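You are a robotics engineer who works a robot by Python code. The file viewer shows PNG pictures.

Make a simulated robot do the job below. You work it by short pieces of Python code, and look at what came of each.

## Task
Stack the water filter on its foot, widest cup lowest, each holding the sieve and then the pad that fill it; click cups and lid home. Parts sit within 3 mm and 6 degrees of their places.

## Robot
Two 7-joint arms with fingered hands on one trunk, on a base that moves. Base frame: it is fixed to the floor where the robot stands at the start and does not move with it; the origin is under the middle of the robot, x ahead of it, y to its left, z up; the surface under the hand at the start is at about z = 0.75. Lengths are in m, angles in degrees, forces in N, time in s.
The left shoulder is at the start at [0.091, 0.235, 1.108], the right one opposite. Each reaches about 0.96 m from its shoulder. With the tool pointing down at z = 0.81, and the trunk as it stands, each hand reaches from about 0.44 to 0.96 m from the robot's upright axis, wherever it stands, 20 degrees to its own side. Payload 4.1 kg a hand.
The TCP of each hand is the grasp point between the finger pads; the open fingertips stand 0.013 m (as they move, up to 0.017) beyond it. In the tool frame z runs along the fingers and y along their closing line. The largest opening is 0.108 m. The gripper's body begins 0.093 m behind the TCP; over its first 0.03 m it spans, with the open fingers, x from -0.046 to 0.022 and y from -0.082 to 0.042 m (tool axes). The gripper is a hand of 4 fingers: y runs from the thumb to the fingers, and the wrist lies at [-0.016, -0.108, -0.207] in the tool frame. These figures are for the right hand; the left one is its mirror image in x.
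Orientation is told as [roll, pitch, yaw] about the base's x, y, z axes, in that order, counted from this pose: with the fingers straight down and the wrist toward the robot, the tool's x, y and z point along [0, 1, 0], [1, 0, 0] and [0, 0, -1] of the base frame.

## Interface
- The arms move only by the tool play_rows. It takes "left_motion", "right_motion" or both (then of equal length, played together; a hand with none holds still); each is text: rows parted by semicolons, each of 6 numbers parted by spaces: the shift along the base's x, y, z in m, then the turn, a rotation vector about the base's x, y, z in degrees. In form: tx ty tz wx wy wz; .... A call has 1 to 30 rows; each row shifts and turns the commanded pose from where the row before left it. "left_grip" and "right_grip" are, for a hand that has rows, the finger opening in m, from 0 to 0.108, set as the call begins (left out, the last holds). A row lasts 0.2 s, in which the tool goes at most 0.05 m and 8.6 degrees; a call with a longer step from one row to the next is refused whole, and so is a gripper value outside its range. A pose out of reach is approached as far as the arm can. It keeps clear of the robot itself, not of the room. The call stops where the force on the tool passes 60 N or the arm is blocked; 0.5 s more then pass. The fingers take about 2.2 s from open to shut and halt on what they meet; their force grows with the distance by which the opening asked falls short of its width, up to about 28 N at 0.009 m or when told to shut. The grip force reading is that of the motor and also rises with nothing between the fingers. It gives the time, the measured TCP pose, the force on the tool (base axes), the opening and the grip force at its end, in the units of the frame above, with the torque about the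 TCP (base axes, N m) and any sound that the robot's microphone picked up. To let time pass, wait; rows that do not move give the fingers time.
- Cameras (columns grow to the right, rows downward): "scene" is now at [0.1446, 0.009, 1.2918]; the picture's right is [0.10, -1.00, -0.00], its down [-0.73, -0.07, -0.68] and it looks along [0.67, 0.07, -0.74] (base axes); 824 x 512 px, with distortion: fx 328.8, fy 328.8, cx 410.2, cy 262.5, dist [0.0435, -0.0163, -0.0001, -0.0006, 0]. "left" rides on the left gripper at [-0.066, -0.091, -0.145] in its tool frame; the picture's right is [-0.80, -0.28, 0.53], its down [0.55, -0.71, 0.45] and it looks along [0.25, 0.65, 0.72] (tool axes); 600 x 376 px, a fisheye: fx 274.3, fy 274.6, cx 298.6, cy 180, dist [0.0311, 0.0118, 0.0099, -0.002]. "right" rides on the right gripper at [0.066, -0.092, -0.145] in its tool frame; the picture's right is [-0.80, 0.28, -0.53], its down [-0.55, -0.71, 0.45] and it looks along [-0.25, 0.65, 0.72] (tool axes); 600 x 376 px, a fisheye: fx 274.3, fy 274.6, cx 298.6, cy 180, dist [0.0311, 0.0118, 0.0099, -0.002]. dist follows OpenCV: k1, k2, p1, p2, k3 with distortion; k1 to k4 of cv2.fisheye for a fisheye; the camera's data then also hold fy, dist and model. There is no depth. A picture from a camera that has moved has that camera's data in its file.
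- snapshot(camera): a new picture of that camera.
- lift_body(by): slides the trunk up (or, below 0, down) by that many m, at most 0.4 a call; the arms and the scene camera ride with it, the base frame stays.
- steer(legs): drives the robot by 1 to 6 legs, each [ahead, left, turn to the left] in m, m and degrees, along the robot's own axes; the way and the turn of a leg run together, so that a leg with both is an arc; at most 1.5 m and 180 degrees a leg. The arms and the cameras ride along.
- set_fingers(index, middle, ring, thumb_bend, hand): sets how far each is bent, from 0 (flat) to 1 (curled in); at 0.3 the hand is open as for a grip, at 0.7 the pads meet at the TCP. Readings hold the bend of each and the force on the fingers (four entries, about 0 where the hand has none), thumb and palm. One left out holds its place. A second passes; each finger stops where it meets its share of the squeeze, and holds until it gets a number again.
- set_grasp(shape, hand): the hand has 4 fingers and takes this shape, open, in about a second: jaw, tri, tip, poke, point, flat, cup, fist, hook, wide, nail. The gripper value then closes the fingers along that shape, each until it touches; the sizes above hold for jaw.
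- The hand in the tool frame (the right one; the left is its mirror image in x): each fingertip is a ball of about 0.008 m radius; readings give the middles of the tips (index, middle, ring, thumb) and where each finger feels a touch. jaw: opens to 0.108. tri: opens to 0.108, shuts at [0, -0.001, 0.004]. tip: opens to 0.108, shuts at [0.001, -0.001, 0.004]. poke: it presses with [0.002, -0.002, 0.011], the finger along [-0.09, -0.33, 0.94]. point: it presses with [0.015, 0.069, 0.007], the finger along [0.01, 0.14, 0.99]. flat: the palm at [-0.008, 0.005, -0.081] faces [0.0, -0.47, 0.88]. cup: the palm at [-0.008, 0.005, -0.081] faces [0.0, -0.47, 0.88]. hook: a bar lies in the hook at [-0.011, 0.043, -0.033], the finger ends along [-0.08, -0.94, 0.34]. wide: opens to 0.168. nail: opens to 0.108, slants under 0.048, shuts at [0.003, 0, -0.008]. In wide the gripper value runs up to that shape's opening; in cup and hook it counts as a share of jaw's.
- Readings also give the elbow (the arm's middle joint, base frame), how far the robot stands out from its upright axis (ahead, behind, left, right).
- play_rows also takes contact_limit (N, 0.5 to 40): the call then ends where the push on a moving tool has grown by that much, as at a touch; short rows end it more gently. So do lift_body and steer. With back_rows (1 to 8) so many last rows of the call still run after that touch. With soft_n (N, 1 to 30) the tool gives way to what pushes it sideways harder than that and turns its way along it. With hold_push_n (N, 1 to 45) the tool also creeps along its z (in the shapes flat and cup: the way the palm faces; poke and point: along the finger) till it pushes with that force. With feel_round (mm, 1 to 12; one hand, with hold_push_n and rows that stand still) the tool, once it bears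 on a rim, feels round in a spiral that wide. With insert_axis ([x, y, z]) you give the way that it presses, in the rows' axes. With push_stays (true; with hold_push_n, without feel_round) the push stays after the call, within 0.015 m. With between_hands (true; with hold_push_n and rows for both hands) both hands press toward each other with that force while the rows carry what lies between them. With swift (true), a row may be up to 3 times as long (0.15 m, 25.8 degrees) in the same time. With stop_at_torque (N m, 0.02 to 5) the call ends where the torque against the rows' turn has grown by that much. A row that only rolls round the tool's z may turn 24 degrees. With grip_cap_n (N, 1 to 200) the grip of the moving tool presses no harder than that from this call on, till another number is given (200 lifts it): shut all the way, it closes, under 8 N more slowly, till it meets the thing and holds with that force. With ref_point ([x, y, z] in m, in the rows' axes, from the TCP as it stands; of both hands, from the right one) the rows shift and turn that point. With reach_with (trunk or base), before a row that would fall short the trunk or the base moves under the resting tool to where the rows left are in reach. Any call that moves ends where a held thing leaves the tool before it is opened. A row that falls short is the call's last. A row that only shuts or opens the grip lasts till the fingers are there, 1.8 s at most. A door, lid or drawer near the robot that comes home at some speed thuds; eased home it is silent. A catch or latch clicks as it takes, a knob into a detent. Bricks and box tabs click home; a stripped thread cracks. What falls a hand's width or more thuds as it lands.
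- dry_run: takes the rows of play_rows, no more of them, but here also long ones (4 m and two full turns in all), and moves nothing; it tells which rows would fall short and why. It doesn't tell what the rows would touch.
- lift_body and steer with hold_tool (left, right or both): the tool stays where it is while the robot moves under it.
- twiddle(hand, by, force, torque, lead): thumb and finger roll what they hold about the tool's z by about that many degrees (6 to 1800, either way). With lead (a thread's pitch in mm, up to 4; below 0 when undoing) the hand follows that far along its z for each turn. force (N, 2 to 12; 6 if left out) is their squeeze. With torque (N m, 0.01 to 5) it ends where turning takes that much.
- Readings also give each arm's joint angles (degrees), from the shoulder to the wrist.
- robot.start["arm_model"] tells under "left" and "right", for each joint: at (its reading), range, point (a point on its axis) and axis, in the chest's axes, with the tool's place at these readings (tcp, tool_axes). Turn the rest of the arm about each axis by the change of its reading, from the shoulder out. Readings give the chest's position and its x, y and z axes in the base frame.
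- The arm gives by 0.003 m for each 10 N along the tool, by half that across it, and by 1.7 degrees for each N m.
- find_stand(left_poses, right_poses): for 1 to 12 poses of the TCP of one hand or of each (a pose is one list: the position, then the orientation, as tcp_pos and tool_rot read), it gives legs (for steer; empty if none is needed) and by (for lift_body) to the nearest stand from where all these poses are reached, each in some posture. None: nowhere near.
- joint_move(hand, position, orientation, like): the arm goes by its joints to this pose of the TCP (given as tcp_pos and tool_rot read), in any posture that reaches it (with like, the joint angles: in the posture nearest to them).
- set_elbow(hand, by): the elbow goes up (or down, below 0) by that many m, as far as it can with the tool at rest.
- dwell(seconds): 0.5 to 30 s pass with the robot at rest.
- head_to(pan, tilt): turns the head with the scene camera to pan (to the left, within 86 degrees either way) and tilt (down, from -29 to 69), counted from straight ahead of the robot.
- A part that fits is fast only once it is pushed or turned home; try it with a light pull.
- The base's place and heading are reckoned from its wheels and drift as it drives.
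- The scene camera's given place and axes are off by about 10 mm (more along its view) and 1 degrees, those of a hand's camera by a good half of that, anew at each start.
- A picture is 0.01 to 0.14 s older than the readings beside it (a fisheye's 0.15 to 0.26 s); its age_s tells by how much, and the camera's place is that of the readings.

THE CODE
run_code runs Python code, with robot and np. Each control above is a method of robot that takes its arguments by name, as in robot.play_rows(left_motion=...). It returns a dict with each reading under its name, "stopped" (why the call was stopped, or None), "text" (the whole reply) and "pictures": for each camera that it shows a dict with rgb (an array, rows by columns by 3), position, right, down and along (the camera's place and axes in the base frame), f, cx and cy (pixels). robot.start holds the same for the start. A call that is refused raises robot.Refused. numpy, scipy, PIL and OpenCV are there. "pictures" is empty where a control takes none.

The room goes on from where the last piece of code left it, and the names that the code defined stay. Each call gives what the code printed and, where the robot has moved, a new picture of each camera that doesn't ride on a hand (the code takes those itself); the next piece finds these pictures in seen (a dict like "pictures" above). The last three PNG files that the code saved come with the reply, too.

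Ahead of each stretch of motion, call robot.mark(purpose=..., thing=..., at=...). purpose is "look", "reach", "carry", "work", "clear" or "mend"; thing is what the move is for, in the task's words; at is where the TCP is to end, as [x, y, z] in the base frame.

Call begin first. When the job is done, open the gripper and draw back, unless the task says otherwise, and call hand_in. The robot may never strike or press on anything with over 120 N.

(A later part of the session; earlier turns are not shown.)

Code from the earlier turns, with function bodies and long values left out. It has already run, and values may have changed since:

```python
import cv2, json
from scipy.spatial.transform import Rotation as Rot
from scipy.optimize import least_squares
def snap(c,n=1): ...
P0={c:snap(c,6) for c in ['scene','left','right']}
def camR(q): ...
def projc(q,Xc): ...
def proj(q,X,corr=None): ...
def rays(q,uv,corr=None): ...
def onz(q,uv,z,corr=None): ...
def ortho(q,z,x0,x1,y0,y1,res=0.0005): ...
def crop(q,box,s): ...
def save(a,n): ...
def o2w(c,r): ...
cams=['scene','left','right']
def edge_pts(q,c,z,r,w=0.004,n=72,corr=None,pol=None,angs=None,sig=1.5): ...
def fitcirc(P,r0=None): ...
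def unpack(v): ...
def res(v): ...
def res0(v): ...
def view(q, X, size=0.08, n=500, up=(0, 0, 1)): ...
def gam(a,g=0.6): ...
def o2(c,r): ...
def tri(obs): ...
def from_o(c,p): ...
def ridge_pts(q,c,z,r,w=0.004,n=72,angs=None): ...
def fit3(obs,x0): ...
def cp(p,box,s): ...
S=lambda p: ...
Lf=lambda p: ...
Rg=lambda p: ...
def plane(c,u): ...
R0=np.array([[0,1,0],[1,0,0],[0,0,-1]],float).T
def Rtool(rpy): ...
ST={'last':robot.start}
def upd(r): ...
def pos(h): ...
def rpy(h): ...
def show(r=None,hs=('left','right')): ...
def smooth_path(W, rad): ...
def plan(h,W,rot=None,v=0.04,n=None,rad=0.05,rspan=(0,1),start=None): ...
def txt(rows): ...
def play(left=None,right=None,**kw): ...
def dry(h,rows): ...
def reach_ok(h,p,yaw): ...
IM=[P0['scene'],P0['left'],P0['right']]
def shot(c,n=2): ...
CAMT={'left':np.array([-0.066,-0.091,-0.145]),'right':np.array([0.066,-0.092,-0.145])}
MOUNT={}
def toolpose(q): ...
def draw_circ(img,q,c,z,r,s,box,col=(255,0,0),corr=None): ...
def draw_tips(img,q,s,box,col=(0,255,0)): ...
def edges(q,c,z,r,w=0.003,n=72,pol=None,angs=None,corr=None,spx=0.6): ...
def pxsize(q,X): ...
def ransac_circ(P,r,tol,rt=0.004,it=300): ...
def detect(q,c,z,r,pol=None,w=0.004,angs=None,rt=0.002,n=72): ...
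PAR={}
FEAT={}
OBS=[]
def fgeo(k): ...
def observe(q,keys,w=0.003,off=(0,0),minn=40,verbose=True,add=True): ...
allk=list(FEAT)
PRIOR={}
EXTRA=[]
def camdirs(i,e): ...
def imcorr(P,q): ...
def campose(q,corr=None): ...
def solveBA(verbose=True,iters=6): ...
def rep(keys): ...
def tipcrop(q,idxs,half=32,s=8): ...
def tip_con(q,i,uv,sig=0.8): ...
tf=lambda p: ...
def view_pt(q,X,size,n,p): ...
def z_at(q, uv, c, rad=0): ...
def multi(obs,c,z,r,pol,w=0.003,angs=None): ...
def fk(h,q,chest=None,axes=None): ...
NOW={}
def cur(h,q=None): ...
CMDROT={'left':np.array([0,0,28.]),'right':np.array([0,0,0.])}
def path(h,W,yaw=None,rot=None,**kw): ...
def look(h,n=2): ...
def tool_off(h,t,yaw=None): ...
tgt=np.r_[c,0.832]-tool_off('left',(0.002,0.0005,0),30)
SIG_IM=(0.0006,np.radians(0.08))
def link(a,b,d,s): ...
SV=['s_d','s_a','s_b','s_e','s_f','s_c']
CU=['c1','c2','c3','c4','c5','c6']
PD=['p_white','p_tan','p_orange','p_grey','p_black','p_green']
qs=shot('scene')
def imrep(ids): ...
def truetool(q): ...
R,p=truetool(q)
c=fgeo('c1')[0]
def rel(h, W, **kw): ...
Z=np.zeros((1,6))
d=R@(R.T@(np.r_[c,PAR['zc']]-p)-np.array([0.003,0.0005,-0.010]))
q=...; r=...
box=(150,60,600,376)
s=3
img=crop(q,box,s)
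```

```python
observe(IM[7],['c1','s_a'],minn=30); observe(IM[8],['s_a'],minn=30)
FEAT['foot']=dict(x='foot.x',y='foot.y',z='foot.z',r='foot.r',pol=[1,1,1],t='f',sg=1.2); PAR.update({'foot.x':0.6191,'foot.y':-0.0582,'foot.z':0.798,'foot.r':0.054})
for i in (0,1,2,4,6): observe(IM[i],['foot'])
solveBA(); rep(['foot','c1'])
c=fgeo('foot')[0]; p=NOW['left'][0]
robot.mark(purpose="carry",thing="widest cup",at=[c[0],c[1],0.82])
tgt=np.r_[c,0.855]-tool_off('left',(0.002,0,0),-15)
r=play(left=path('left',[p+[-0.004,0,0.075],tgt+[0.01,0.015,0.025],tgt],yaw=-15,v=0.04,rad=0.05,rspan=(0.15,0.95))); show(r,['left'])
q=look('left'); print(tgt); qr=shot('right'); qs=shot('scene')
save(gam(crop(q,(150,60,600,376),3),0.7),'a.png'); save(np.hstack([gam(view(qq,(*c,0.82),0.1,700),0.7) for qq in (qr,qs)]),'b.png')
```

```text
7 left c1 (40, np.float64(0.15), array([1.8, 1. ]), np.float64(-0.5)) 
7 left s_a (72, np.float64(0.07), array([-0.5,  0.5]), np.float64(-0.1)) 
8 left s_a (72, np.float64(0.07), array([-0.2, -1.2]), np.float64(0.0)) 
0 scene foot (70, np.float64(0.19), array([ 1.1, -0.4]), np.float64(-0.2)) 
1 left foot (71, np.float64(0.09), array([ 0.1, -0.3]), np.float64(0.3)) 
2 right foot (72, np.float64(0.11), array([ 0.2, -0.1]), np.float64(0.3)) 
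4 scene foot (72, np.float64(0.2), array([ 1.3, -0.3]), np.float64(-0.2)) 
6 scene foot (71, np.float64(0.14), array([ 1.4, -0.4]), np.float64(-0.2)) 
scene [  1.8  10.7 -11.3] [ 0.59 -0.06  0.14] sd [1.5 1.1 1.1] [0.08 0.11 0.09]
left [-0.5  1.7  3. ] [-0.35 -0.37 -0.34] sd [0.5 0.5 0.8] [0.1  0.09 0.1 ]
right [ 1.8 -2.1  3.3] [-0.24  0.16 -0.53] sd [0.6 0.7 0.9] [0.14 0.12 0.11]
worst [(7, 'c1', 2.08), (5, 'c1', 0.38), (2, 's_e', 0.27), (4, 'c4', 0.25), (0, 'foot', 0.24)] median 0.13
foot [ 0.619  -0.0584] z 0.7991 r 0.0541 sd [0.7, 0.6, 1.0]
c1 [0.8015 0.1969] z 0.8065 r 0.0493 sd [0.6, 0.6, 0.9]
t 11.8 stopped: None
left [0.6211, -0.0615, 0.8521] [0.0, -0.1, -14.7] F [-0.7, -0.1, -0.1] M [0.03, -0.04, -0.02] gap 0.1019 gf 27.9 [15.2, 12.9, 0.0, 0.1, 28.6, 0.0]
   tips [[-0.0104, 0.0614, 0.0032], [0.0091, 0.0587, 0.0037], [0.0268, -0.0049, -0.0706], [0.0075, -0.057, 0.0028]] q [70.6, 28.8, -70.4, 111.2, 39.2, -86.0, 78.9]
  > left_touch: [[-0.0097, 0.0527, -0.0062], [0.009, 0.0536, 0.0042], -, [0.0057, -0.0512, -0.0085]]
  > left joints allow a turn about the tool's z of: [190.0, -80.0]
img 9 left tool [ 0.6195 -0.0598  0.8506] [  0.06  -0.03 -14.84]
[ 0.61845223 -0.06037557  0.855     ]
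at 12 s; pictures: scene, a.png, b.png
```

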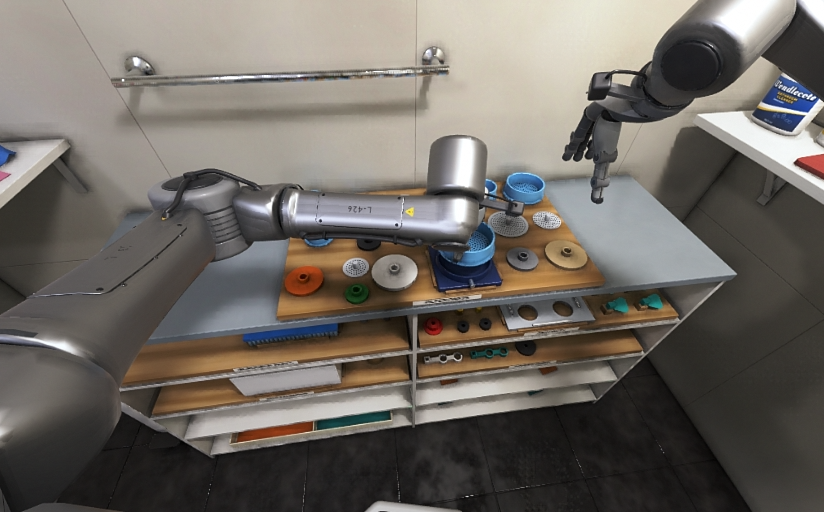

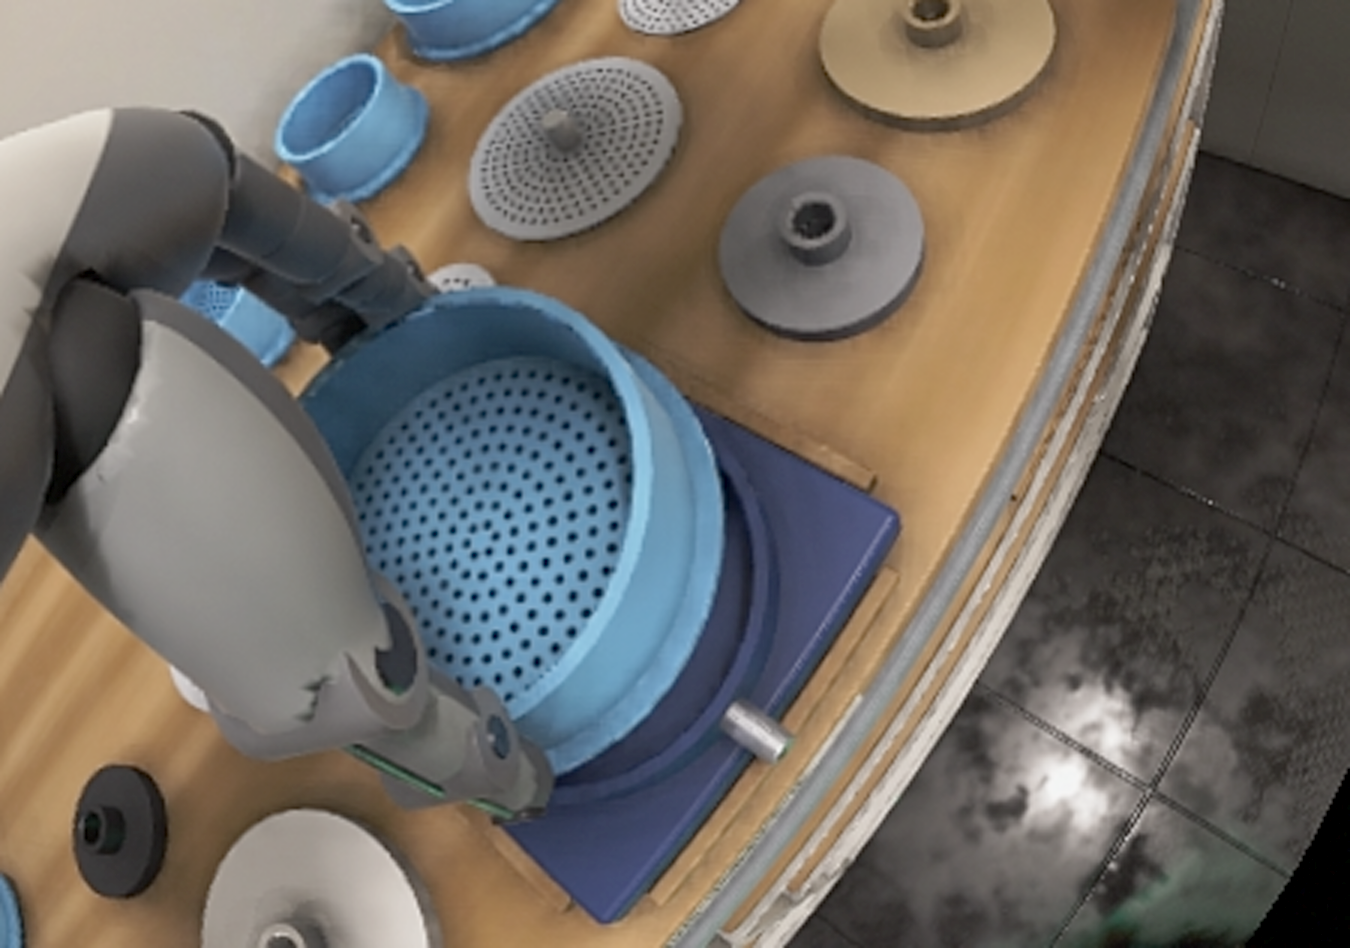

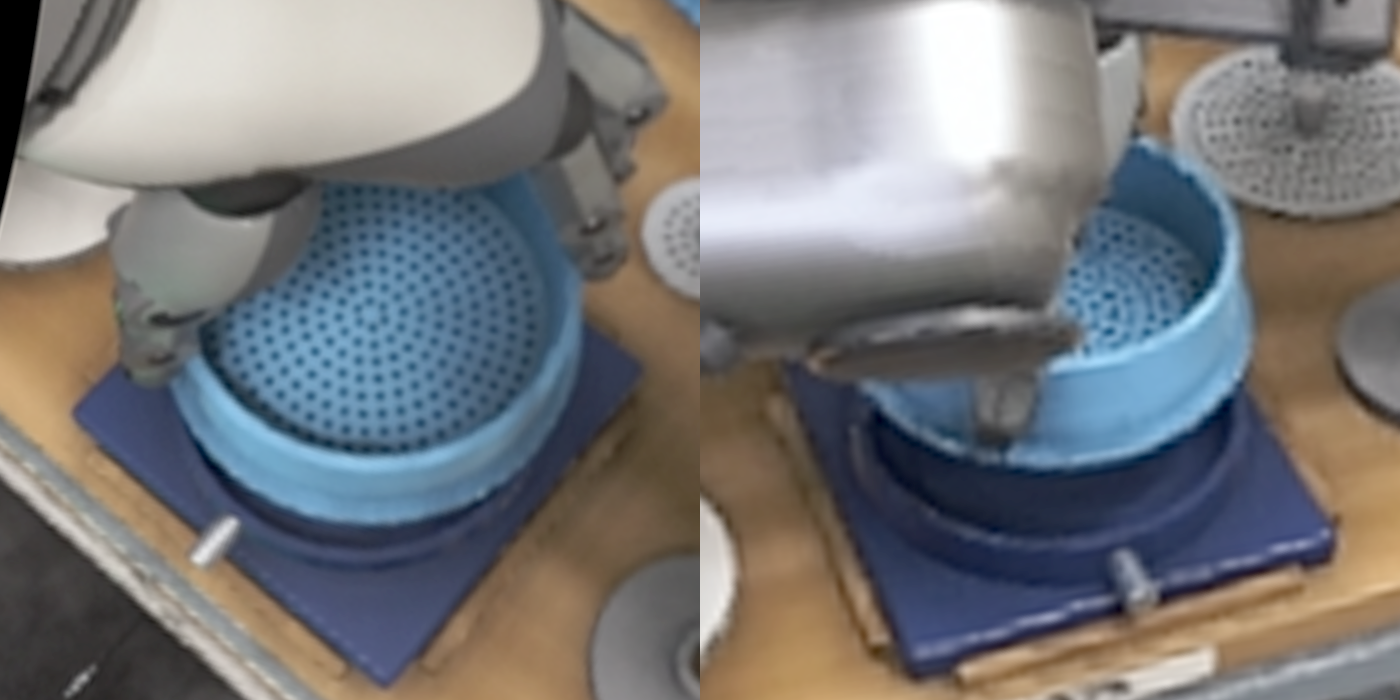

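```python
OBS[:]=[o for o in OBS if not(o[0]==7 and o[1]=='c1')]
from scipy import ndimage as ndi
def holes(q,c,z,r,thr=0.12):
    ps=pxsize(q,[c[0],c[1],z]); g=q['img'].mean(2); g=np.log(g+10)
    sg=max(0.7,0.0008/ps); dog=ndi.gaussian_filter(g,sg*2.2)-ndi.gaussian_filter(g,sg*0.8)
    mx=(dog==ndi.maximum_filter(dog,size=int(2*round(sg*1.3)+1)))&(dog>thr*0.5); vv,uu=np.nonzero(mx[2:-2,2:-2]); vv+=2;uu+=2
    dx=(dog[vv,uu+1]-dog[vv,uu-1])/2; dy=(dog[vv+1,uu]-dog[vv-1,uu])/2
    dxx=dog[vv,uu+1]+dog[vv,uu-1]-2*dog[vv,uu]; dyy=dog[vv+1,uu]+dog[vv-1,uu]-2*dog[vv,uu]; dxy=(dog[vv+1,uu+1]+dog[vv-1,uu-1]-dog[vv+1,uu-1]-dog[vv-1,uu+1])/4
    det=dxx*dyy-dxy**2; ok=(det>0)&((dxx+dyy)**2/np.maximum(det,1e-12)<6)
    uv=np.c_[uu-(dyy*dx-dxy*dy)/np.maximum(det,1e-12),vv-(dxx*dy-dxy*dx)/np.maximum(det,1e-12)][ok]
    t,D=rays(q,uv); P=t+D*((z-t[2])/D[:,2])[:,None]
    return uv[(np.linalg.norm(P[:,:2]-c[:2],axis=1)<r)&(D[:,2]<0)]
solveBA(verbose=False)
import matplotlib; matplotlib.use('Agg'); import matplotlib.pyplot as plt
fig,axs=plt.subplots(2,3,figsize=(16,10))
for axx,(i,k,z) in zip(axs.ravel(),[(5,'c1',0.78),(3,'c3',0.78),(5,'s_a',PAR['zs']),(3,'s_b',PAR['zs']),(9,'s_d',PAR['zs']),(3,'c1',0.78)]):
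    c,_,r_=fgeo(k); uv=holes(IM[i],c,z,r_); P=onz(IM[i],uv,z)[:,:2]-c
    axx.plot(np.degrees(np.arctan2(P[:,1],P[:,0])),np.linalg.norm(P,axis=1)*1000,'.'); axx.set_title(f'{i} {k}'); axx.grid()
plt.tight_layout(); plt.savefig('a.png')
```

```text
Traceback (most recent call last):
  File "code24", line 15, in <module>
    import matplotlib; matplotlib.use('Agg'); import matplotlib.pyplot as plt
    ^^^^^^^^^^^^^^^^^
ModuleNotFoundError: No module named 'matplotlib'
at 12 s; pictures: none, as the robot has not moved
```

```python
for (i,k,z) in [(5,'c1',0.780),(3,'c3',0.780),(5,'s_a',PAR['zs']),(3,'s_b',PAR['zs']),(3,'c1',0.78)]:
    c,_,r_=fgeo(k); uv=holes(IM[i],c,z,r_); P=onz(IM[i],uv,z)[:,:2]-c; rr=np.sort(np.linalg.norm(P,axis=1))*1000
    h,_=np.histogram(rr,np.arange(0,50.1,1)); print(i,k,len(rr),h.tolist())
def hole_img(q,c,z,r_,n=700):
    uv=holes(q,c,z,r_); P=onz(q,uv,z)[:,:2]-c; sz=r_*1.1
    img=ortho(q,z,c[0]-sz,c[0]+sz,c[1]-sz,c[1]+sz,2*sz/n)[:n,:n].copy()
    for p in P: cv2.circle(img,(int((sz-p[1])/2/sz*n),int((sz-p[0])/2/sz*n)),2,(255,0,0),-1)
    return img
save(np.hstack([hole_img(IM[5],fgeo('c1')[0],0.78,0.049),hole_img(IM[5],fgeo('s_a')[0],PAR['zs'],0.043)]),'a.png')
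```

```text
5 c1 257 [0, 0, 0, 4, 2, 0, 0, 0, 6, 6, 0, 0, 0, 10, 8, 0, 0, 0, 13, 11, 0, 0, 0, 17, 13, 0, 0, 0, 21, 15, 0, 0, 0, 26, 16, 0, 0, 0, 35, 12, 0, 0, 1, 29, 5, 0, 1, 4, 1, 1]
3 c3 143 [0, 0, 0, 3, 3, 0, 0, 0, 7, 5, 0, 0, 0, 9, 9, 0, 0, 0, 13, 11, 0, 0, 0, 17, 8, 0, 0, 3, 16, 6, 0, 0, 2, 22, 1, 0, 1, 4, 2, 1, 0, 0, 0, 0, 0, 0, 0, 0, 0, 0]
5 s_a 163 [0, 0, 0, 0, 1, 0, 0, 0, 0, 6, 4, 2, 0, 0, 10, 8, 0, 0, 0, 9, 15, 0, 0, 0, 14, 16, 0, 0, 0, 15, 21, 0, 0, 0, 14, 28, 0, 0, 0, 0, 0, 0, 0, 0, 0, 0, 0, 0, 0, 0]
3 s_b 120 [0, 0, 0, 0, 0, 0, 0, 0, 0, 5, 7, 0, 0, 0, 7, 11, 0, 0, 0, 8, 16, 0, 0, 0, 13, 17, 0, 0, 0, 10, 26, 0, 0, 0, 0, 0, 0, 0, 0, 0, 0, 0, 0, 0, 0, 0, 0, 0, 0, 0]
3 c1 245 [0, 0, 0, 3, 3, 0, 0, 0, 7, 5, 0, 0, 0, 10, 8, 0, 0, 0, 14, 10, 0, 0, 0, 17, 13, 0, 0, 0, 22, 14, 0, 0, 0, 26, 15, 1, 1, 1, 33, 4, 0, 1, 0, 29, 5, 0, 0, 2, 1, 0]
at 12 s; pictures: a.png
```

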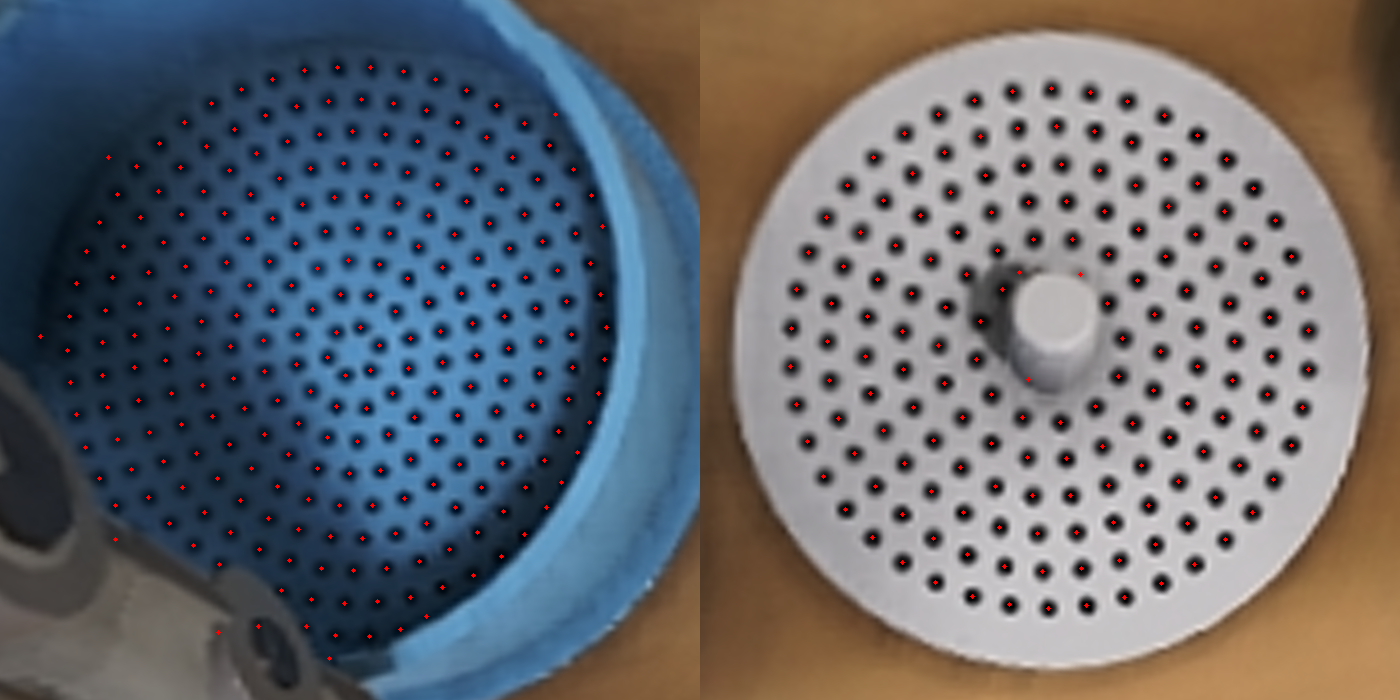

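```python
def ringfit(q,uv,c,z,r0):
    def f(v):
        P=onz(q,uv,v[2])[:,:2]-v[:2]; rr=np.linalg.norm(P,axis=1); return (((rr-r0+0.0025)%0.005)-0.0025)/0.0002
    s=least_squares(f,[*c,z],loss='cauchy',x_scale=0.001); return s.x,np.median(np.abs(s.fun))*0.2
for (i,k,z,r0,n0) in [(5,'c1',0.779,0.004,6),(3,'c3',0.779,0.004,6),(7,'s_a',PAR['zs'],0.010,12),(5,'s_a',PAR['zs'],0.010,12),(3,'s_b',PAR['zs'],0.010,12)]:
    c,_,r_=fgeo(k); q=IM[i]; uv=holes(q,c,z,r_); x,e=ringfit(q,uv,c,z,r0); print(i,k,x.round(4),round(e,3),c.round(4))
    P=onz(q,uv,x[2])[:,:2]-x[:2]; rr=np.linalg.norm(P,axis=1); th=np.arctan2(P[:,1],P[:,0])
    for j in range(9):
        m=np.abs(rr-r0-0.005*j)<0.0006
        if m.sum()<5: continue
        n=n0+6*j; zz=np.exp(1j*n*th[m]).mean(); print('   ring',j,m.sum(),'r %.2f'%(np.median(rr[m])*1000),'n',n,'coh %.2f'%abs(zz),'phase deg %.2f'%((np.degrees(np.angle(zz))/n)%(360/n)))
```

```text
5 c1 [0.8015 0.197  0.7789] 0.044 [0.8014 0.1969]
   ring 0 6 r 3.96 n 6 coh 1.00 phase deg 42.55
   ring 1 12 r 9.00 n 12 coh 1.00 phase deg 13.05
   ring 2 18 r 13.99 n 18 coh 1.00 phase deg 3.07
   ring 3 24 r 18.98 n 24 coh 1.00 phase deg 13.06
   ring 4 30 r 24.01 n 30 coh 1.00 phase deg 7.06
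   ring 5 36 r 29.01 n 36 coh 1.00 phase deg 3.07
   ring 6 42 r 33.99 n 42 coh 1.00 phase deg 0.20
   ring 7 44 r 38.97 n 48 coh 0.99 phase deg 5.57
   ring 8 31 r 44.03 n 54 coh 1.00 phase deg 3.06
3 c3 [ 0.849  -0.0088  0.7791] 0.066 [ 0.849 -0.009]
   ring 0 6 r 3.97 n 6 coh 1.00 phase deg 43.00
   ring 1 12 r 9.00 n 12 coh 0.99 phase deg 12.99
   ring 2 18 r 14.01 n 18 coh 1.00 phase deg 3.11
   ring 3 24 r 19.00 n 24 coh 1.00 phase deg 13.08
   ring 4 23 r 24.03 n 30 coh 0.99 phase deg 7.03
   ring 5 22 r 29.01 n 36 coh 1.00 phase deg 3.05
   ring 6 24 r 33.99 n 42 coh 0.98 phase deg 0.20
   ring 7 5 r 38.57 n 48 coh 0.54 phase deg 3.54
7 s_a [0.8229 0.0913 0.773 ] 0.026 [0.8229 0.0912]
   ring 0 10 r 10.01 n 12 coh 0.99 phase deg 8.43
   ring 1 18 r 14.99 n 18 coh 1.00 phase deg 8.17
   ring 2 24 r 20.01 n 24 coh 1.00 phase deg 8.19
   ring 3 30 r 24.98 n 30 coh 1.00 phase deg 8.20
   ring 4 36 r 30.01 n 36 coh 1.00 phase deg 8.18
   ring 5 42 r 35.01 n 42 coh 1.00 phase deg 8.18
5 s_a [0.8229 0.0913 0.773 ] 0.025 [0.8229 0.0912]
   ring 0 10 r 10.01 n 12 coh 1.00 phase deg 8.30
   ring 1 18 r 15.00 n 18 coh 1.00 phase deg 8.25
   ring 2 24 r 20.00 n 24 coh 1.00 phase deg 8.23
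   ring 3 30 r 24.98 n 30 coh 1.00 phase deg 8.22
   ring 4 36 r 30.01 n 36 coh 1.00 phase deg 8.24
   ring 5 42 r 35.00 n 42 coh 1.00 phase deg 8.24
3 s_b [0.7159 0.061  0.7734] 0.037 [0.7158 0.0609]
   ring 0 12 r 10.00 n 12 coh 1.00 phase deg 12.99
   ring 1 18 r 14.97 n 18 coh 1.00 phase deg 2.97
   ring 2 24 r 20.01 n 24 coh 1.00 phase deg 13.02
   ring 3 30 r 24.98 n 30 coh 1.00 phase deg 7.00
   ring 4 36 r 30.01 n 36 coh 1.00 phase deg 3.02
at 12 s; pictures: none, as the robot has not moved
```

```python
from scipy.spatial import cKDTree
NOMR={**{k:0.048-0.005*i for i,k in enumerate(SV)},**{k:0.049-0.005*i for i,k in enumerate(CU)},**{k:0.048-0.005*i for i,k in enumerate(PD)}}
def pattern(k):
    r0,n0,rmax=(0.004,6,NOMR[k]-0.004) if k[0]=='c' else (0.010,12,NOMR[k]-0.007)
    P=[];j=0
    while r0+0.005*j<=rmax:
        n=n0+6*j; a=np.arange(n)*2*np.pi/n; P.append((r0+0.005*j)*np.c_[np.cos(a),np.sin(a)]); j+=1
    return np.vstack(P),r0,n0
def Rpose(v): return Rot.from_rotvec([v[3],v[4],0]).as_matrix()@Rot.from_rotvec([0,0,v[5]]).as_matrix()
def patfit(q,k,X0,search=0.006,dzs=(0,),tilts=((0,0),),level=False,verbose=True):
    pat,r0,n0=pattern(k); rmax=np.linalg.norm(pat,axis=1).max()
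    uv=holes(q,X0,X0[2],rmax+search+0.002)
    if len(uv)<10: return None
    t,D=rays(q,uv); ps=pxsize(q,X0); cands=[]
    g=np.arange(-search,search+1e-9,0.0005); G=np.stack(np.meshgrid(g,g),-1).reshape(-1,2)
    for dz in dzs:
      for tl in tilts:
        Xc=np.array(X0)+(np.array(X0)-t)/(X0[2]-t[2])*dz; Rt=Rpose([0,0,0,np.radians(tl[0]),np.radians(tl[1]),0]); nn=Rt[:,2]
        P=((t+D*(((Xc-t)@nn)/(D@nn))[:,None]-Xc)@Rt)[:,:2]
        rr=np.linalg.norm(P[None]-G[:,None],axis=2); sc=(np.cos(2*np.pi*(rr-r0)/0.005)*(rr<rmax+0.0025)*(rr>r0-0.0025)).sum(1)
        i=np.argmax(sc); cands.append((sc[i],Xc+Rt[:,:2]@G[i],np.radians(tl)))
    _,Xc,tl=max(cands,key=lambda c:c[0])
    def loc(v):
        Rt=Rpose(v); nn=Rt[:,2]; return ((t+D*(((v[:3]-t)@nn)/(D@nn))[:,None]-v[:3])@Rt)[:,:2]
    v=np.r_[Xc,tl,0]
    for _ in range(2):
        rr=np.linalg.norm(loc(v),axis=1); m=(rr<rmax+0.0015)&(rr>r0-0.0015)
        def f(w):
            rr=np.linalg.norm(loc(np.r_[w,0]),axis=1)[m]; return np.r_[(((rr-r0+0.0025)%0.005)-0.0025)/0.0003,(w[3:5]-tl)/(0.002 if level else 0.1),(w[2]-Xc[2])/0.01]
        v=np.r_[least_squares(f,v[:5],loss='cauchy',x_scale=[.001,.001,.001,.02,.02]).x,0]
    tree=cKDTree(pat); L=loc(v); best=None
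    for ph in np.radians(np.arange(0,60,0.5)):
        Lr=L@np.array([[np.cos(ph),-np.sin(ph)],[np.sin(ph),np.cos(ph)]]); d,_=tree.query(Lr); sc=np.exp(-(d/0.0007)**2).sum()
        if best is None or sc>best[0]: best=(sc,ph)
    v[5]=best[1]
    for tol in (0.001,0.0007,0.0005):
        d,ii=tree.query(loc(v)); m=d<max(tol,0.5*ps)
        if m.sum()<8: return None
        def f(w): return np.r_[((proj(q,w[:3]+pat[ii[m]]@Rpose(w)[:,:2].T)-uv[m])/0.15).ravel(),w[3:5]/(0.0003 if level else 0.3)]
        s=least_squares(f,v,loss='soft_l1',x_scale=[.001,.001,.001,.02,.02,.02]); v=s.x
    rms=float(np.sqrt((s.fun[:-2]**2).mean())*0.15); sd=np.sqrt(np.diag(np.linalg.inv(s.jac.T@s.jac)))
    if verbose: print('pat',q['id'],k,'n',int(m.sum()),'/',len(pat),'rms %.2f'%rms,v[:3].round(4),'tilt',np.degrees(v[3:5]).round(2),'ph %.1f'%(np.degrees(v[5])%60),'sdz %.2f'%(sd[2]*1000))
    return dict(v=v,uv=uv[m],L=pat[ii[m]],n=int(m.sum()),rms=rms,frac=m.sum()/len(pat),sd=sd)
POBS=[]; PAR['zsp']=0.773; PAR['zcf']=0.779
PF={k:dict(x=k+'.x',y=k+'.y',z='zsp' if k[0]=='s' else 'zcf',ph=k+'.ph') for k in SV+CU}
def pobserve(q,keys,minn=20,name=None,verbose=True,search=0.004):
    for k in keys:
        f=PF[k]; X=np.array([PAR[f['x']],PAR[f['y']],PAR[f['z']]]); uv=proj(q,X)[0]
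        if not(-60<uv[0]<q['img'].shape[1]+60 and -60<uv[1]<q['img'].shape[0]+60): continue
        d=patfit(q,f.get('kind',k),X,search=search,level=True,verbose=False)
        if d is None or d['n']<minn or d['rms']>0.2 or np.linalg.norm(d['v'][:3]-X)>0.008: 
            if verbose and d: print('  rej',q['id'],k,d['n'],round(d['rms'],2))
            continue
        ph=d['v'][5]; PAR.setdefault(f['ph'],ph); dk=round((ph-PAR[f['ph']])/(np.pi/3))*np.pi/3
        if abs(ph-dk-PAR[f['ph']])>0.05: print('  phase jump',q['id'],k); continue
        L=d['L']@np.array([[np.cos(dk),np.sin(dk)],[-np.sin(dk),np.cos(dk)]])
        POBS[:]=[o for o in POBS if not(o[0]==q['id'] and o[1]==k)]; POBS.append((q['id'],k,d['uv'],L))
        if verbose: print('  pat',q['id'],k,d['n'],'rms %.2f'%d['rms'],((d['v'][:3]-X)*1000).round(1))
def solveBA(verbose=True,iters=5):
    ims=set(o[0] for o in OBS)|set(o[0] for o in POBS)
    for i in ims:
        for j in range(6):
            n=f'i{i}.{j}'; PAR.setdefault(n,0.); PRIOR[n]=(0,SIG_IM[j//3])
    for i,k,e in OBS:
        n=f"b.{IM[i]['cam']}.{FEAT[k]['t']}"; PAR.setdefault(n,0.); PRIOR[n]=(0,0.4)
    keys=list(PAR); idx={k:i for i,k in enumerate(keys)}
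    for it in range(iters):
        H=np.zeros((len(keys),)*2); g=np.zeros(len(keys)); stats=[]; poses={}
        for i in ims:
            q=IM[i]; c0=imcorr(PAR,q); poses[i]=[campose(q,c0)]+[campose(q,c0+1e-6*np.eye(6)[j]) for j in range(6)]
        def acc(ids,cols,r0,w):
            Jm=np.array(cols).T; np.add.at(H,np.ix_(ids,ids),Jm.T@(Jm*w[:,None])); np.add.at(g,ids,Jm.T@(w*r0))
        for i,k,e in OBS:
            q=IM[i]; f=FEAT[k]; Dc=camdirs(i,e); c,z,r=fgeo(k); bn=f"b.{q['cam']}.{f['t']}"
            def rs(Rt,c,z,r):
                R,t=Rt; D=Dc@R.T; s=(z-t[2])/D[:,2]; d=t[:2]+D[:,:2]*s[:,None]-c; n=np.linalg.norm(d,axis=1)
                u=d/n[:,None]; gain=np.sqrt(1+((u*D[:,:2]).sum(1)/D[:,2])**2); return (n-r)/(s/q['f']*gain)
            r0=rs(poses[i][0],c,z,r); cols=[];ids=[]
            for j in range(6):
                d=(rs(poses[i][j+1],c,z,r)-r0)/1e-6; cols+=[d,d]; ids+=[idx[f"{q['cam']}.c{j}"],idx[f'i{i}.{j}']]
            for nm,args in ((f['x'],(c+[1e-6,0],z,r)),(f['y'],(c+[0,1e-6],z,r)),(f['z'],(c,z+1e-6,r)),(f['r'],(c,z,r+1e-6))):
                cols.append((rs(poses[i][0],*args)-r0)/1e-6); ids.append(idx[nm])
            cols.append(-np.ones(len(r0))); ids.append(idx[bn]); r0=r0-PAR[bn]
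            sg=f.get('sg',0.7 if f['t']=='s' else 1.5); acc(ids,cols,r0,1/sg**2/(1+(r0/0.5)**2*(it>1))); stats.append((i,k,np.sqrt((r0**2).mean())))
        for i,k,uv,L in POBS:
            q=IM[i]; f=PF[k]; nm=[f[a] for a in ('x','y','z','ph')]; v=np.array([PAR[n] for n in nm])
            def rs(Rt,v):
                X=np.c_[L@np.array([[np.cos(v[3]),np.sin(v[3])],[-np.sin(v[3]),np.cos(v[3])]]),np.zeros(len(L))]+v[:3]
                return (projc(q,(X-Rt[1])@Rt[0])-uv).ravel()
            r0=rs(poses[i][0],v); cols=[];ids=[]
            for j in range(6):
                d=(rs(poses[i][j+1],v)-r0)/1e-6; cols+=[d,d]; ids+=[idx[f"{q['cam']}.c{j}"],idx[f'i{i}.{j}']]
            for j in range(4): cols.append((rs(poses[i][0],v+1e-6*np.eye(4)[j])-r0)/1e-6); ids.append(idx[nm[j]])
            acc(ids,cols,r0,1/0.4**2/(1+(r0/0.3)**2*(it>1))); stats.append((i,'P'+k,np.sqrt((r0**2).mean())))
        for fn,deps in EXTRA:
            Pd={d:PAR[d] for d in deps}; r0=np.atleast_1d(fn(Pd)); cols=[]
            for d in deps:
                P2=dict(Pd); P2[d]+=1e-6; cols.append((np.atleast_1d(fn(P2))-r0)/1e-6)
            acc([idx[d] for d in deps],cols,r0,np.ones(len(r0)))
        for k,(m,s) in PRIOR.items(): H[idx[k],idx[k]]+=1/s**2; g[idx[k]]+=(PAR[k]-m)/s**2
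        H+=np.eye(len(keys))*100; dx=-np.linalg.solve(H,g)
        for k in keys: PAR[k]+=dx[idx[k]]
    sd=dict(zip(keys,np.sqrt(np.diag(np.linalg.inv(H))))); ST['sd']=sd
    if verbose:
        for c in cams:
            v=np.array([PAR[f'{c}.c{j}'] for j in range(6)]); s=np.array([sd[f'{c}.c{j}'] for j in range(6)])
            print(c,(v[:3]*1000).round(1),np.degrees(v[3:]).round(2),'sd',(s[:3]*1000).round(1),np.degrees(s[3:]).round(2))
    print('BA worst',[(i,k,round(float(r),2)) for i,k,r in sorted(stats,key=lambda x:-x[2])[:4]],'median',round(float(np.median([s[2] for s in stats])),2))
pobserve(IM[3],['s_a','s_b','c1','c3']); pobserve(IM[5],['s_a','s_b','c1','c3']); pobserve(IM[7],['s_a','s_b']); pobserve(IM[8],['s_a','s_b'])
pobserve(IM[2],SV); pobserve(IM[9],['s_d']); pobserve(IM[10],SV)
observe(IM[9],['s_d','c5','foot'],minn=18); observe(IM[10],['s_c','s_d','s_e','c2','c3','c5','foot'],minn=25); observe(IM[11],['s_e','s_f','c2','foot'],minn=28)
solveBA(); rep(['foot']); imrep(range(len(IM))); print(PAR['zsp'],PAR['zcf'],PAR['zc'])
for i in (9,10): d=patfit(IM[i],'c1',np.array([0.619,-0.058,0.832]),dzs=(-0.004,0,0.004))
```

```text
pat 3 s_a 159 rms 0.07 [ 0.1  0.  -0.1]
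  pat 3 s_b 120 rms 0.06 [0.  0.1 0.4]
  pat 3 c1 231 rms 0.11 [0.2 0.1 0. ]
  pat 3 c3 128 rms 0.08 [-0.2  0.3  0.3]
  pat 5 s_a 160 rms 0.05 [ 0.1  0.  -0. ]
  pat 5 s_b 55 rms 0.06 [ 0.1 -0.   0. ]
  pat 5 c1 242 rms 0.09 [ 0.1  0.1 -0.1]
  pat 5 c3 55 rms 0.05 [ 0.2  0.2 -0.1]
  pat 7 s_a 159 rms 0.06 [0.  0.1 0. ]
  pat 7 s_b 32 rms 0.05 [0.1 0.1 0.1]
  pat 8 s_a 159 rms 0.06 [0.  0.  0.1]
  pat 8 s_b 32 rms 0.12 [ 0.1 -0.   0.2]
  pat 2 s_d 103 rms 0.15 [-0.2 -0.1  0.3]
  rej 2 s_a 9 0.13
  pat 2 s_b 101 rms 0.11 [-0.3 -0.5  0.9]
  rej 2 s_e 15 0.17
  rej 2 s_c 18 0.13
  pat 9 s_d 187 rms 0.14 [-0.5 -0.9 -0.8]
  pat 10 s_d 89 rms 0.15 [ 2.7 -1.4  2.2]
  rej 10 s_e 11 0.19
  pat 10 s_c 21 rms 0.16 [ 1.6 -1.9  4.4]
9 left s_d (71, np.float64(0.14), array([-1.2, -0.7]), np.float64(-0.2)) 
9 left c5 (70, np.float64(0.3), array([-1.8, -1. ]), np.float64(-0.8)) REJ
9 left foot (32, np.float64(0.2), array([0.4, 0.2]), np.float64(1.5)) 
10 right s_c (72, np.float64(0.05), array([ 3.9, -1. ]), np.float64(0.2)) 
10 right s_d (72, np.float64(0.06), array([ 3.9, -1.4]), np.float64(0.2)) 
10 right s_e (65, np.float64(0.16), array([ 3.8, -1.8]), np.float64(0.4)) 
10 right c2 (72, np.float64(0.16), array([ 4.7, -1.9]), np.float64(-0.9)) 
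10 right c3 (72, np.float64(0.11), array([ 4.8, -0.6]), np.float64(-0.7)) 
10 right c5 (72, np.float64(0.1), array([ 4.6, -1. ]), np.float64(-0.8)) 
10 right foot (38, np.float64(0.13), array([ 2.7, -1.3]), np.float64(-0.3)) 
11 scene s_e (69, np.float64(0.12), array([ 0.5, -0.1]), np.float64(0.1)) 
11 scene s_f (72, np.float64(0.07), array([-0.,  0.]), np.float64(-0.1)) 
11 scene c2 (65, np.float64(0.17), array([-0.3, -0.2]), np.float64(-1.3)) 
11 scene foot (45, np.float64(0.1), array([0.9, 0.3]), np.float64(0.3)) 
scene [  2.7  10.4 -11.6] [ 0.59 -0.1   0.11] sd [1.4 1.2 1. ] [0.09 0.1  0.08]
left [-0.7  1.5  2.7] [-0.38 -0.37 -0.42] sd [0.4 0.4 0.7] [0.07 0.06 0.08]
right [ 1.7 -2.3  2.9] [-0.3   0.09 -0.64] sd [0.5 0.6 0.8] [0.12 0.11 0.09]
BA worst [(9, 'foot', 1.19), (10, 'foot', 0.44), (11, 'foot', 0.34), (5, 'c1', 0.34)] median 0.13
foot [ 0.6191 -0.0588] z 0.7996 r 0.0543 sd [0.6, 0.4, 0.8]
im 0 scene [-0.  0. -0.] [0. 0. 0.]
im 1 left [-0.1 -0.3  0.1] [ 0.01 -0.03  0.01]
im 2 right [0.4 0.  0.3] [0.02 0.06 0.01]
im 3 left [0.5 0.4 0.9] [-0.04 -0.05 -0.03]
im 4 scene [ 0.   0.  -0.1] [ 0.  0. -0.]
im 5 left [-0.1 -0.2 -1.4] [0.02 0.06 0.08]
im 6 scene [-0.  0. -0.] [ 0.    0.   -0.01]
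im 7 left [ 0.5 -0.3 -0.4] [-0.01  0.04 -0.03]
im 8 left [-0.5  0.3  0.7] [ 0.02 -0.02 -0.  ]
im 9 left [-0.8 -0.4  0.2] [ 0.01 -0.06 -0.05]
im 10 right [-0.9  0.6 -0.4] [-0.07 -0.11 -0.04]
im 11 scene [0. 0. 0.] [-0.   -0.    0.02]
0.7734721708554879 0.7793460552976306 0.8067356405138196
pat 9 c1 n 195 / 270 rms 0.08 [ 0.6234 -0.0577  0.8321] tilt [0.1 0.5] ph 58.7 sdz 0.08
pat 10 c1 n 214 / 270 rms 0.08 [ 0.6238 -0.0575  0.8345] tilt [0.31 0.64] ph 58.7 sdz 0.19
at 12 s; pictures: none, as the robot has not moved
```

```python
SIG_IM=(0.001,np.radians(0.12))
OBS[:]=[o for o in OBS if not(o[0]==9 and o[1]=='foot')]
observe(IM[9],['c5'],minn=18); solveBA(); rep(['foot'])
q=IM[9]; box=(290,170,460,376); s=6; img=gam(crop(q,box,s),0.5).copy(); c,z,r_=fgeo('foot')
draw_circ(img,q,c,z,0.054,s,box); draw_circ(img,q,c,z,0.058,s,box,(0,255,0)); save(img,'a.png')
q=IM[10]; box=(30,150,170,290); s=8; img=gam(crop(q,box,s),0.5).copy()
draw_circ(img,q,c,z,0.054,s,box); draw_circ(img,q,c,z,0.058,s,box,(0,255,0)); save(img,'b.png')
for i in (9,10): d=patfit(IM[i],'c1',np.array([0.623,-0.058,0.832]),dzs=(-0.002,0,0.002))
```

```text
9 left c5 (57, np.float64(0.16), array([ 1. , -0.1]), np.float64(-0.3)) 
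scene [  2.6  10.5 -11.3] [ 0.6  -0.09  0.13] sd [1.7 1.3 1.2] [0.1  0.12 0.1 ]
left [-0.7  1.5  2.6] [-0.37 -0.34 -0.4 ] sd [0.4 0.5 0.8] [0.09 0.08 0.1 ]
right [ 1.6 -2.2  2.9] [-0.25  0.16 -0.57] sd [0.6 0.7 0.9] [0.14 0.13 0.12]
BA worst [(10, 'foot', 0.44), (11, 'foot', 0.35), (5, 'c1', 0.34), (2, 's_e', 0.29)] median 0.13
foot [ 0.6191 -0.0589] z 0.7996 r 0.0542 sd [0.7, 0.6, 0.9]
pat 9 c1 n 195 / 270 rms 0.08 [ 0.6234 -0.0577  0.8323] tilt [0.08 0.55] ph 58.7 sdz 0.08
pat 10 c1 n 214 / 270 rms 0.08 [ 0.6238 -0.0574  0.8342] tilt [0.29 0.57] ph 58.7 sdz 0.19
at 12 s; pictures: a.png, b.png
```

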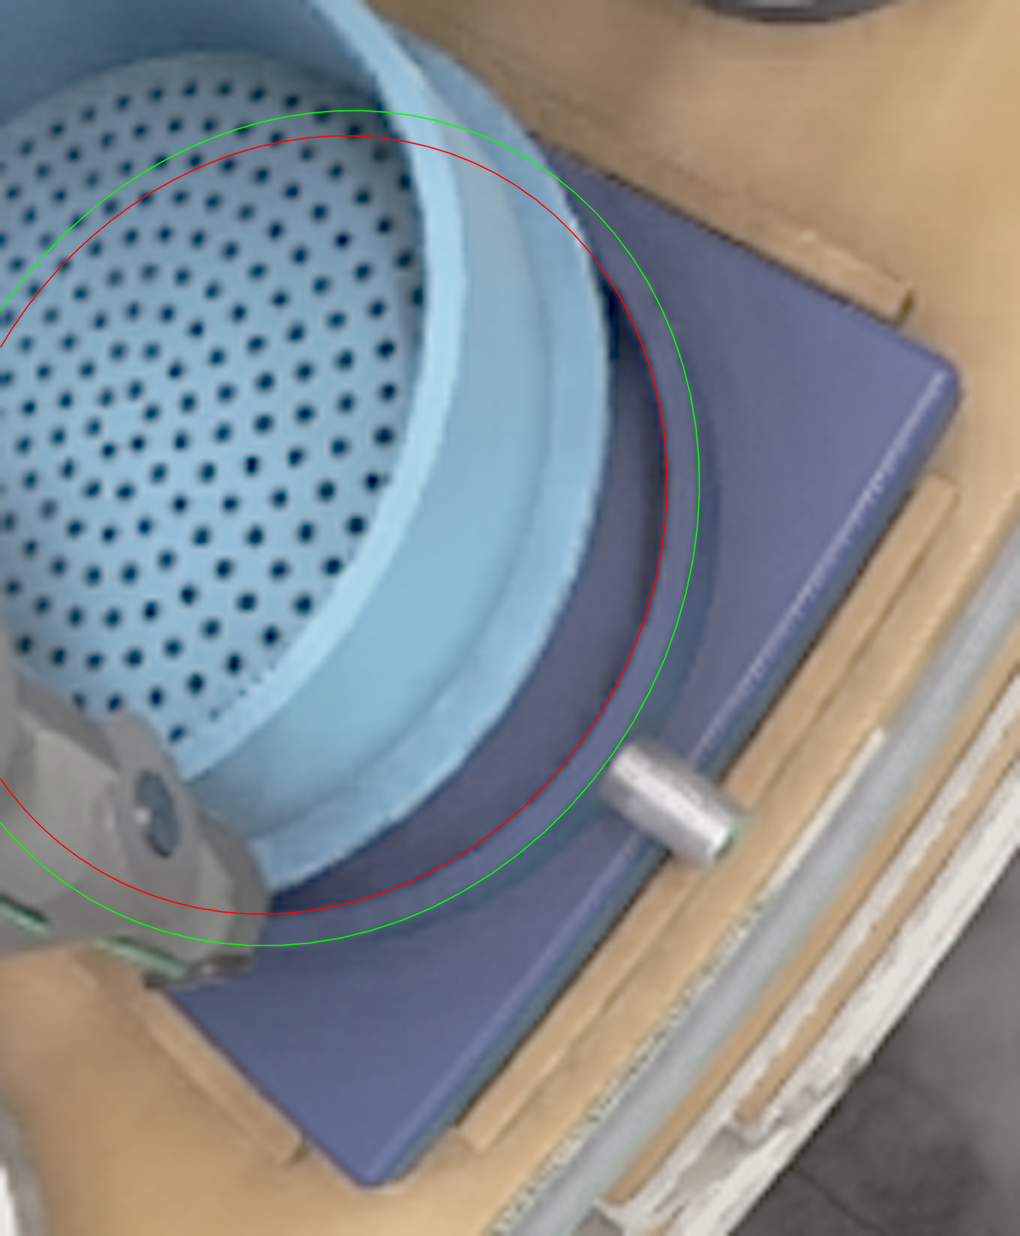

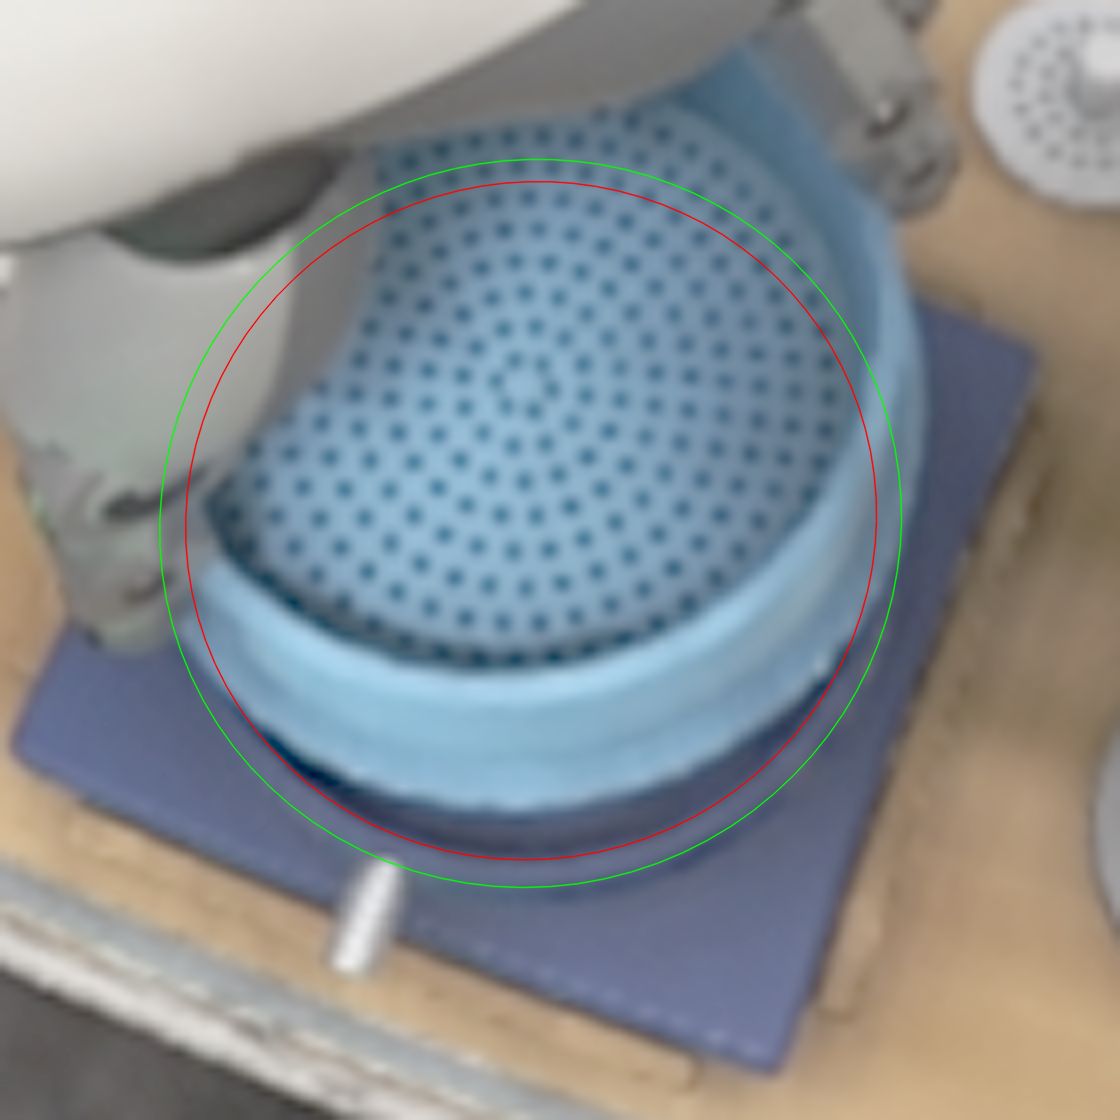

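```python
def withrot(rows,rv):
    rows=rows.copy(); w=np.linalg.norm(rows[:,:3],axis=1); rows[:,3:]+=np.outer(w/w.sum(),rv); return rows
d=np.array([-0.0044,-0.0013,-0.0205])
r=play(left=withrot(rel('left',[d*[0.9,0.9,0.5],d],v=0.007),[0,-0.5,0]),ref_point=[0.004,0.002,-0.018]); show(r,['left'])
q=look('left'); qr=shot('right')
pobserve(q,['s_d']); observe(q,['s_d','c5'],minn=18); pobserve(qr,['s_d']); observe(qr,['s_c','s_d','s_e','c2','c3','c5'],minn=25,verbose=False)
solveBA(verbose=False); rep(['foot'])
for qq in (q,qr): d=patfit(qq,'c1',np.array([0.619,-0.059,0.812]),dzs=(-0.002,0,0.002))
box=(290,170,460,376); s=6; img=gam(crop(q,box,s),0.5).copy(); c,z,r_=fgeo('foot')
draw_circ(img,q,c,z,0.054,s,box); draw_circ(img,q,c,z,0.058,s,box,(0,255,0)); save(img,'a.png')
```

```text
t 13.5 stopped: None
left [0.6147, -0.0649, 0.8348] [0.0, -0.6, -14.8] F [-0.5, -0.3, -0.4] M [0.01, -0.01, 0.02] gap 0.1013 gf 28.4 [16.2, 13.5, 0.0, 0.1, 30.1, 0.0]
   tips [[-0.0097, 0.0592, 0.0047], [0.0091, 0.0587, 0.0037], [0.0277, -0.0037, -0.0711], [0.0075, -0.057, 0.0028]] q [68.9, 28.1, -71.9, 111.4, 36.4, -85.8, 80.0]
  > left_touch: [[-0.0101, 0.053, -0.0071], [0.0089, 0.0535, 0.0038], -, [0.0052, -0.0519, -0.0078]]
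  > left joints allow a turn about the tool's z of: [190.0, -100.0]
img 12 left tool [ 0.6134 -0.0613  0.8324] [  0.14  -0.38 -14.71]
  pat 12 s_d 180 rms 0.14 [-0.5  1.5 -0.4]
12 left s_d (72, np.float64(0.1), array([-0.7,  1.5]), np.float64(-0.1)) 
12 left c5 (67, np.float64(0.24), array([-0.8,  1.5]), np.float64(-0.7)) 
  pat 13 s_d 89 rms 0.16 [ 1.8 -0.8  1.8]
BA worst [(10, 'foot', 0.44), (11, 'foot', 0.35), (5, 'c1', 0.34), (2, 's_e', 0.29)] median 0.14
foot [ 0.6193 -0.0588] z 0.7998 r 0.0542 sd [0.6, 0.5, 0.9]
pat 12 c1 n 195 / 270 rms 0.09 [ 0.6173 -0.0611  0.8138] tilt [-0.11  0.24] ph 58.6 sdz 0.08
pat 13 c1 n 192 / 270 rms 0.10 [ 0.617  -0.0616  0.815 ] tilt [0.21 0.31] ph 58.7 sdz 0.23
at 14 s; pictures: scene, a.png
```

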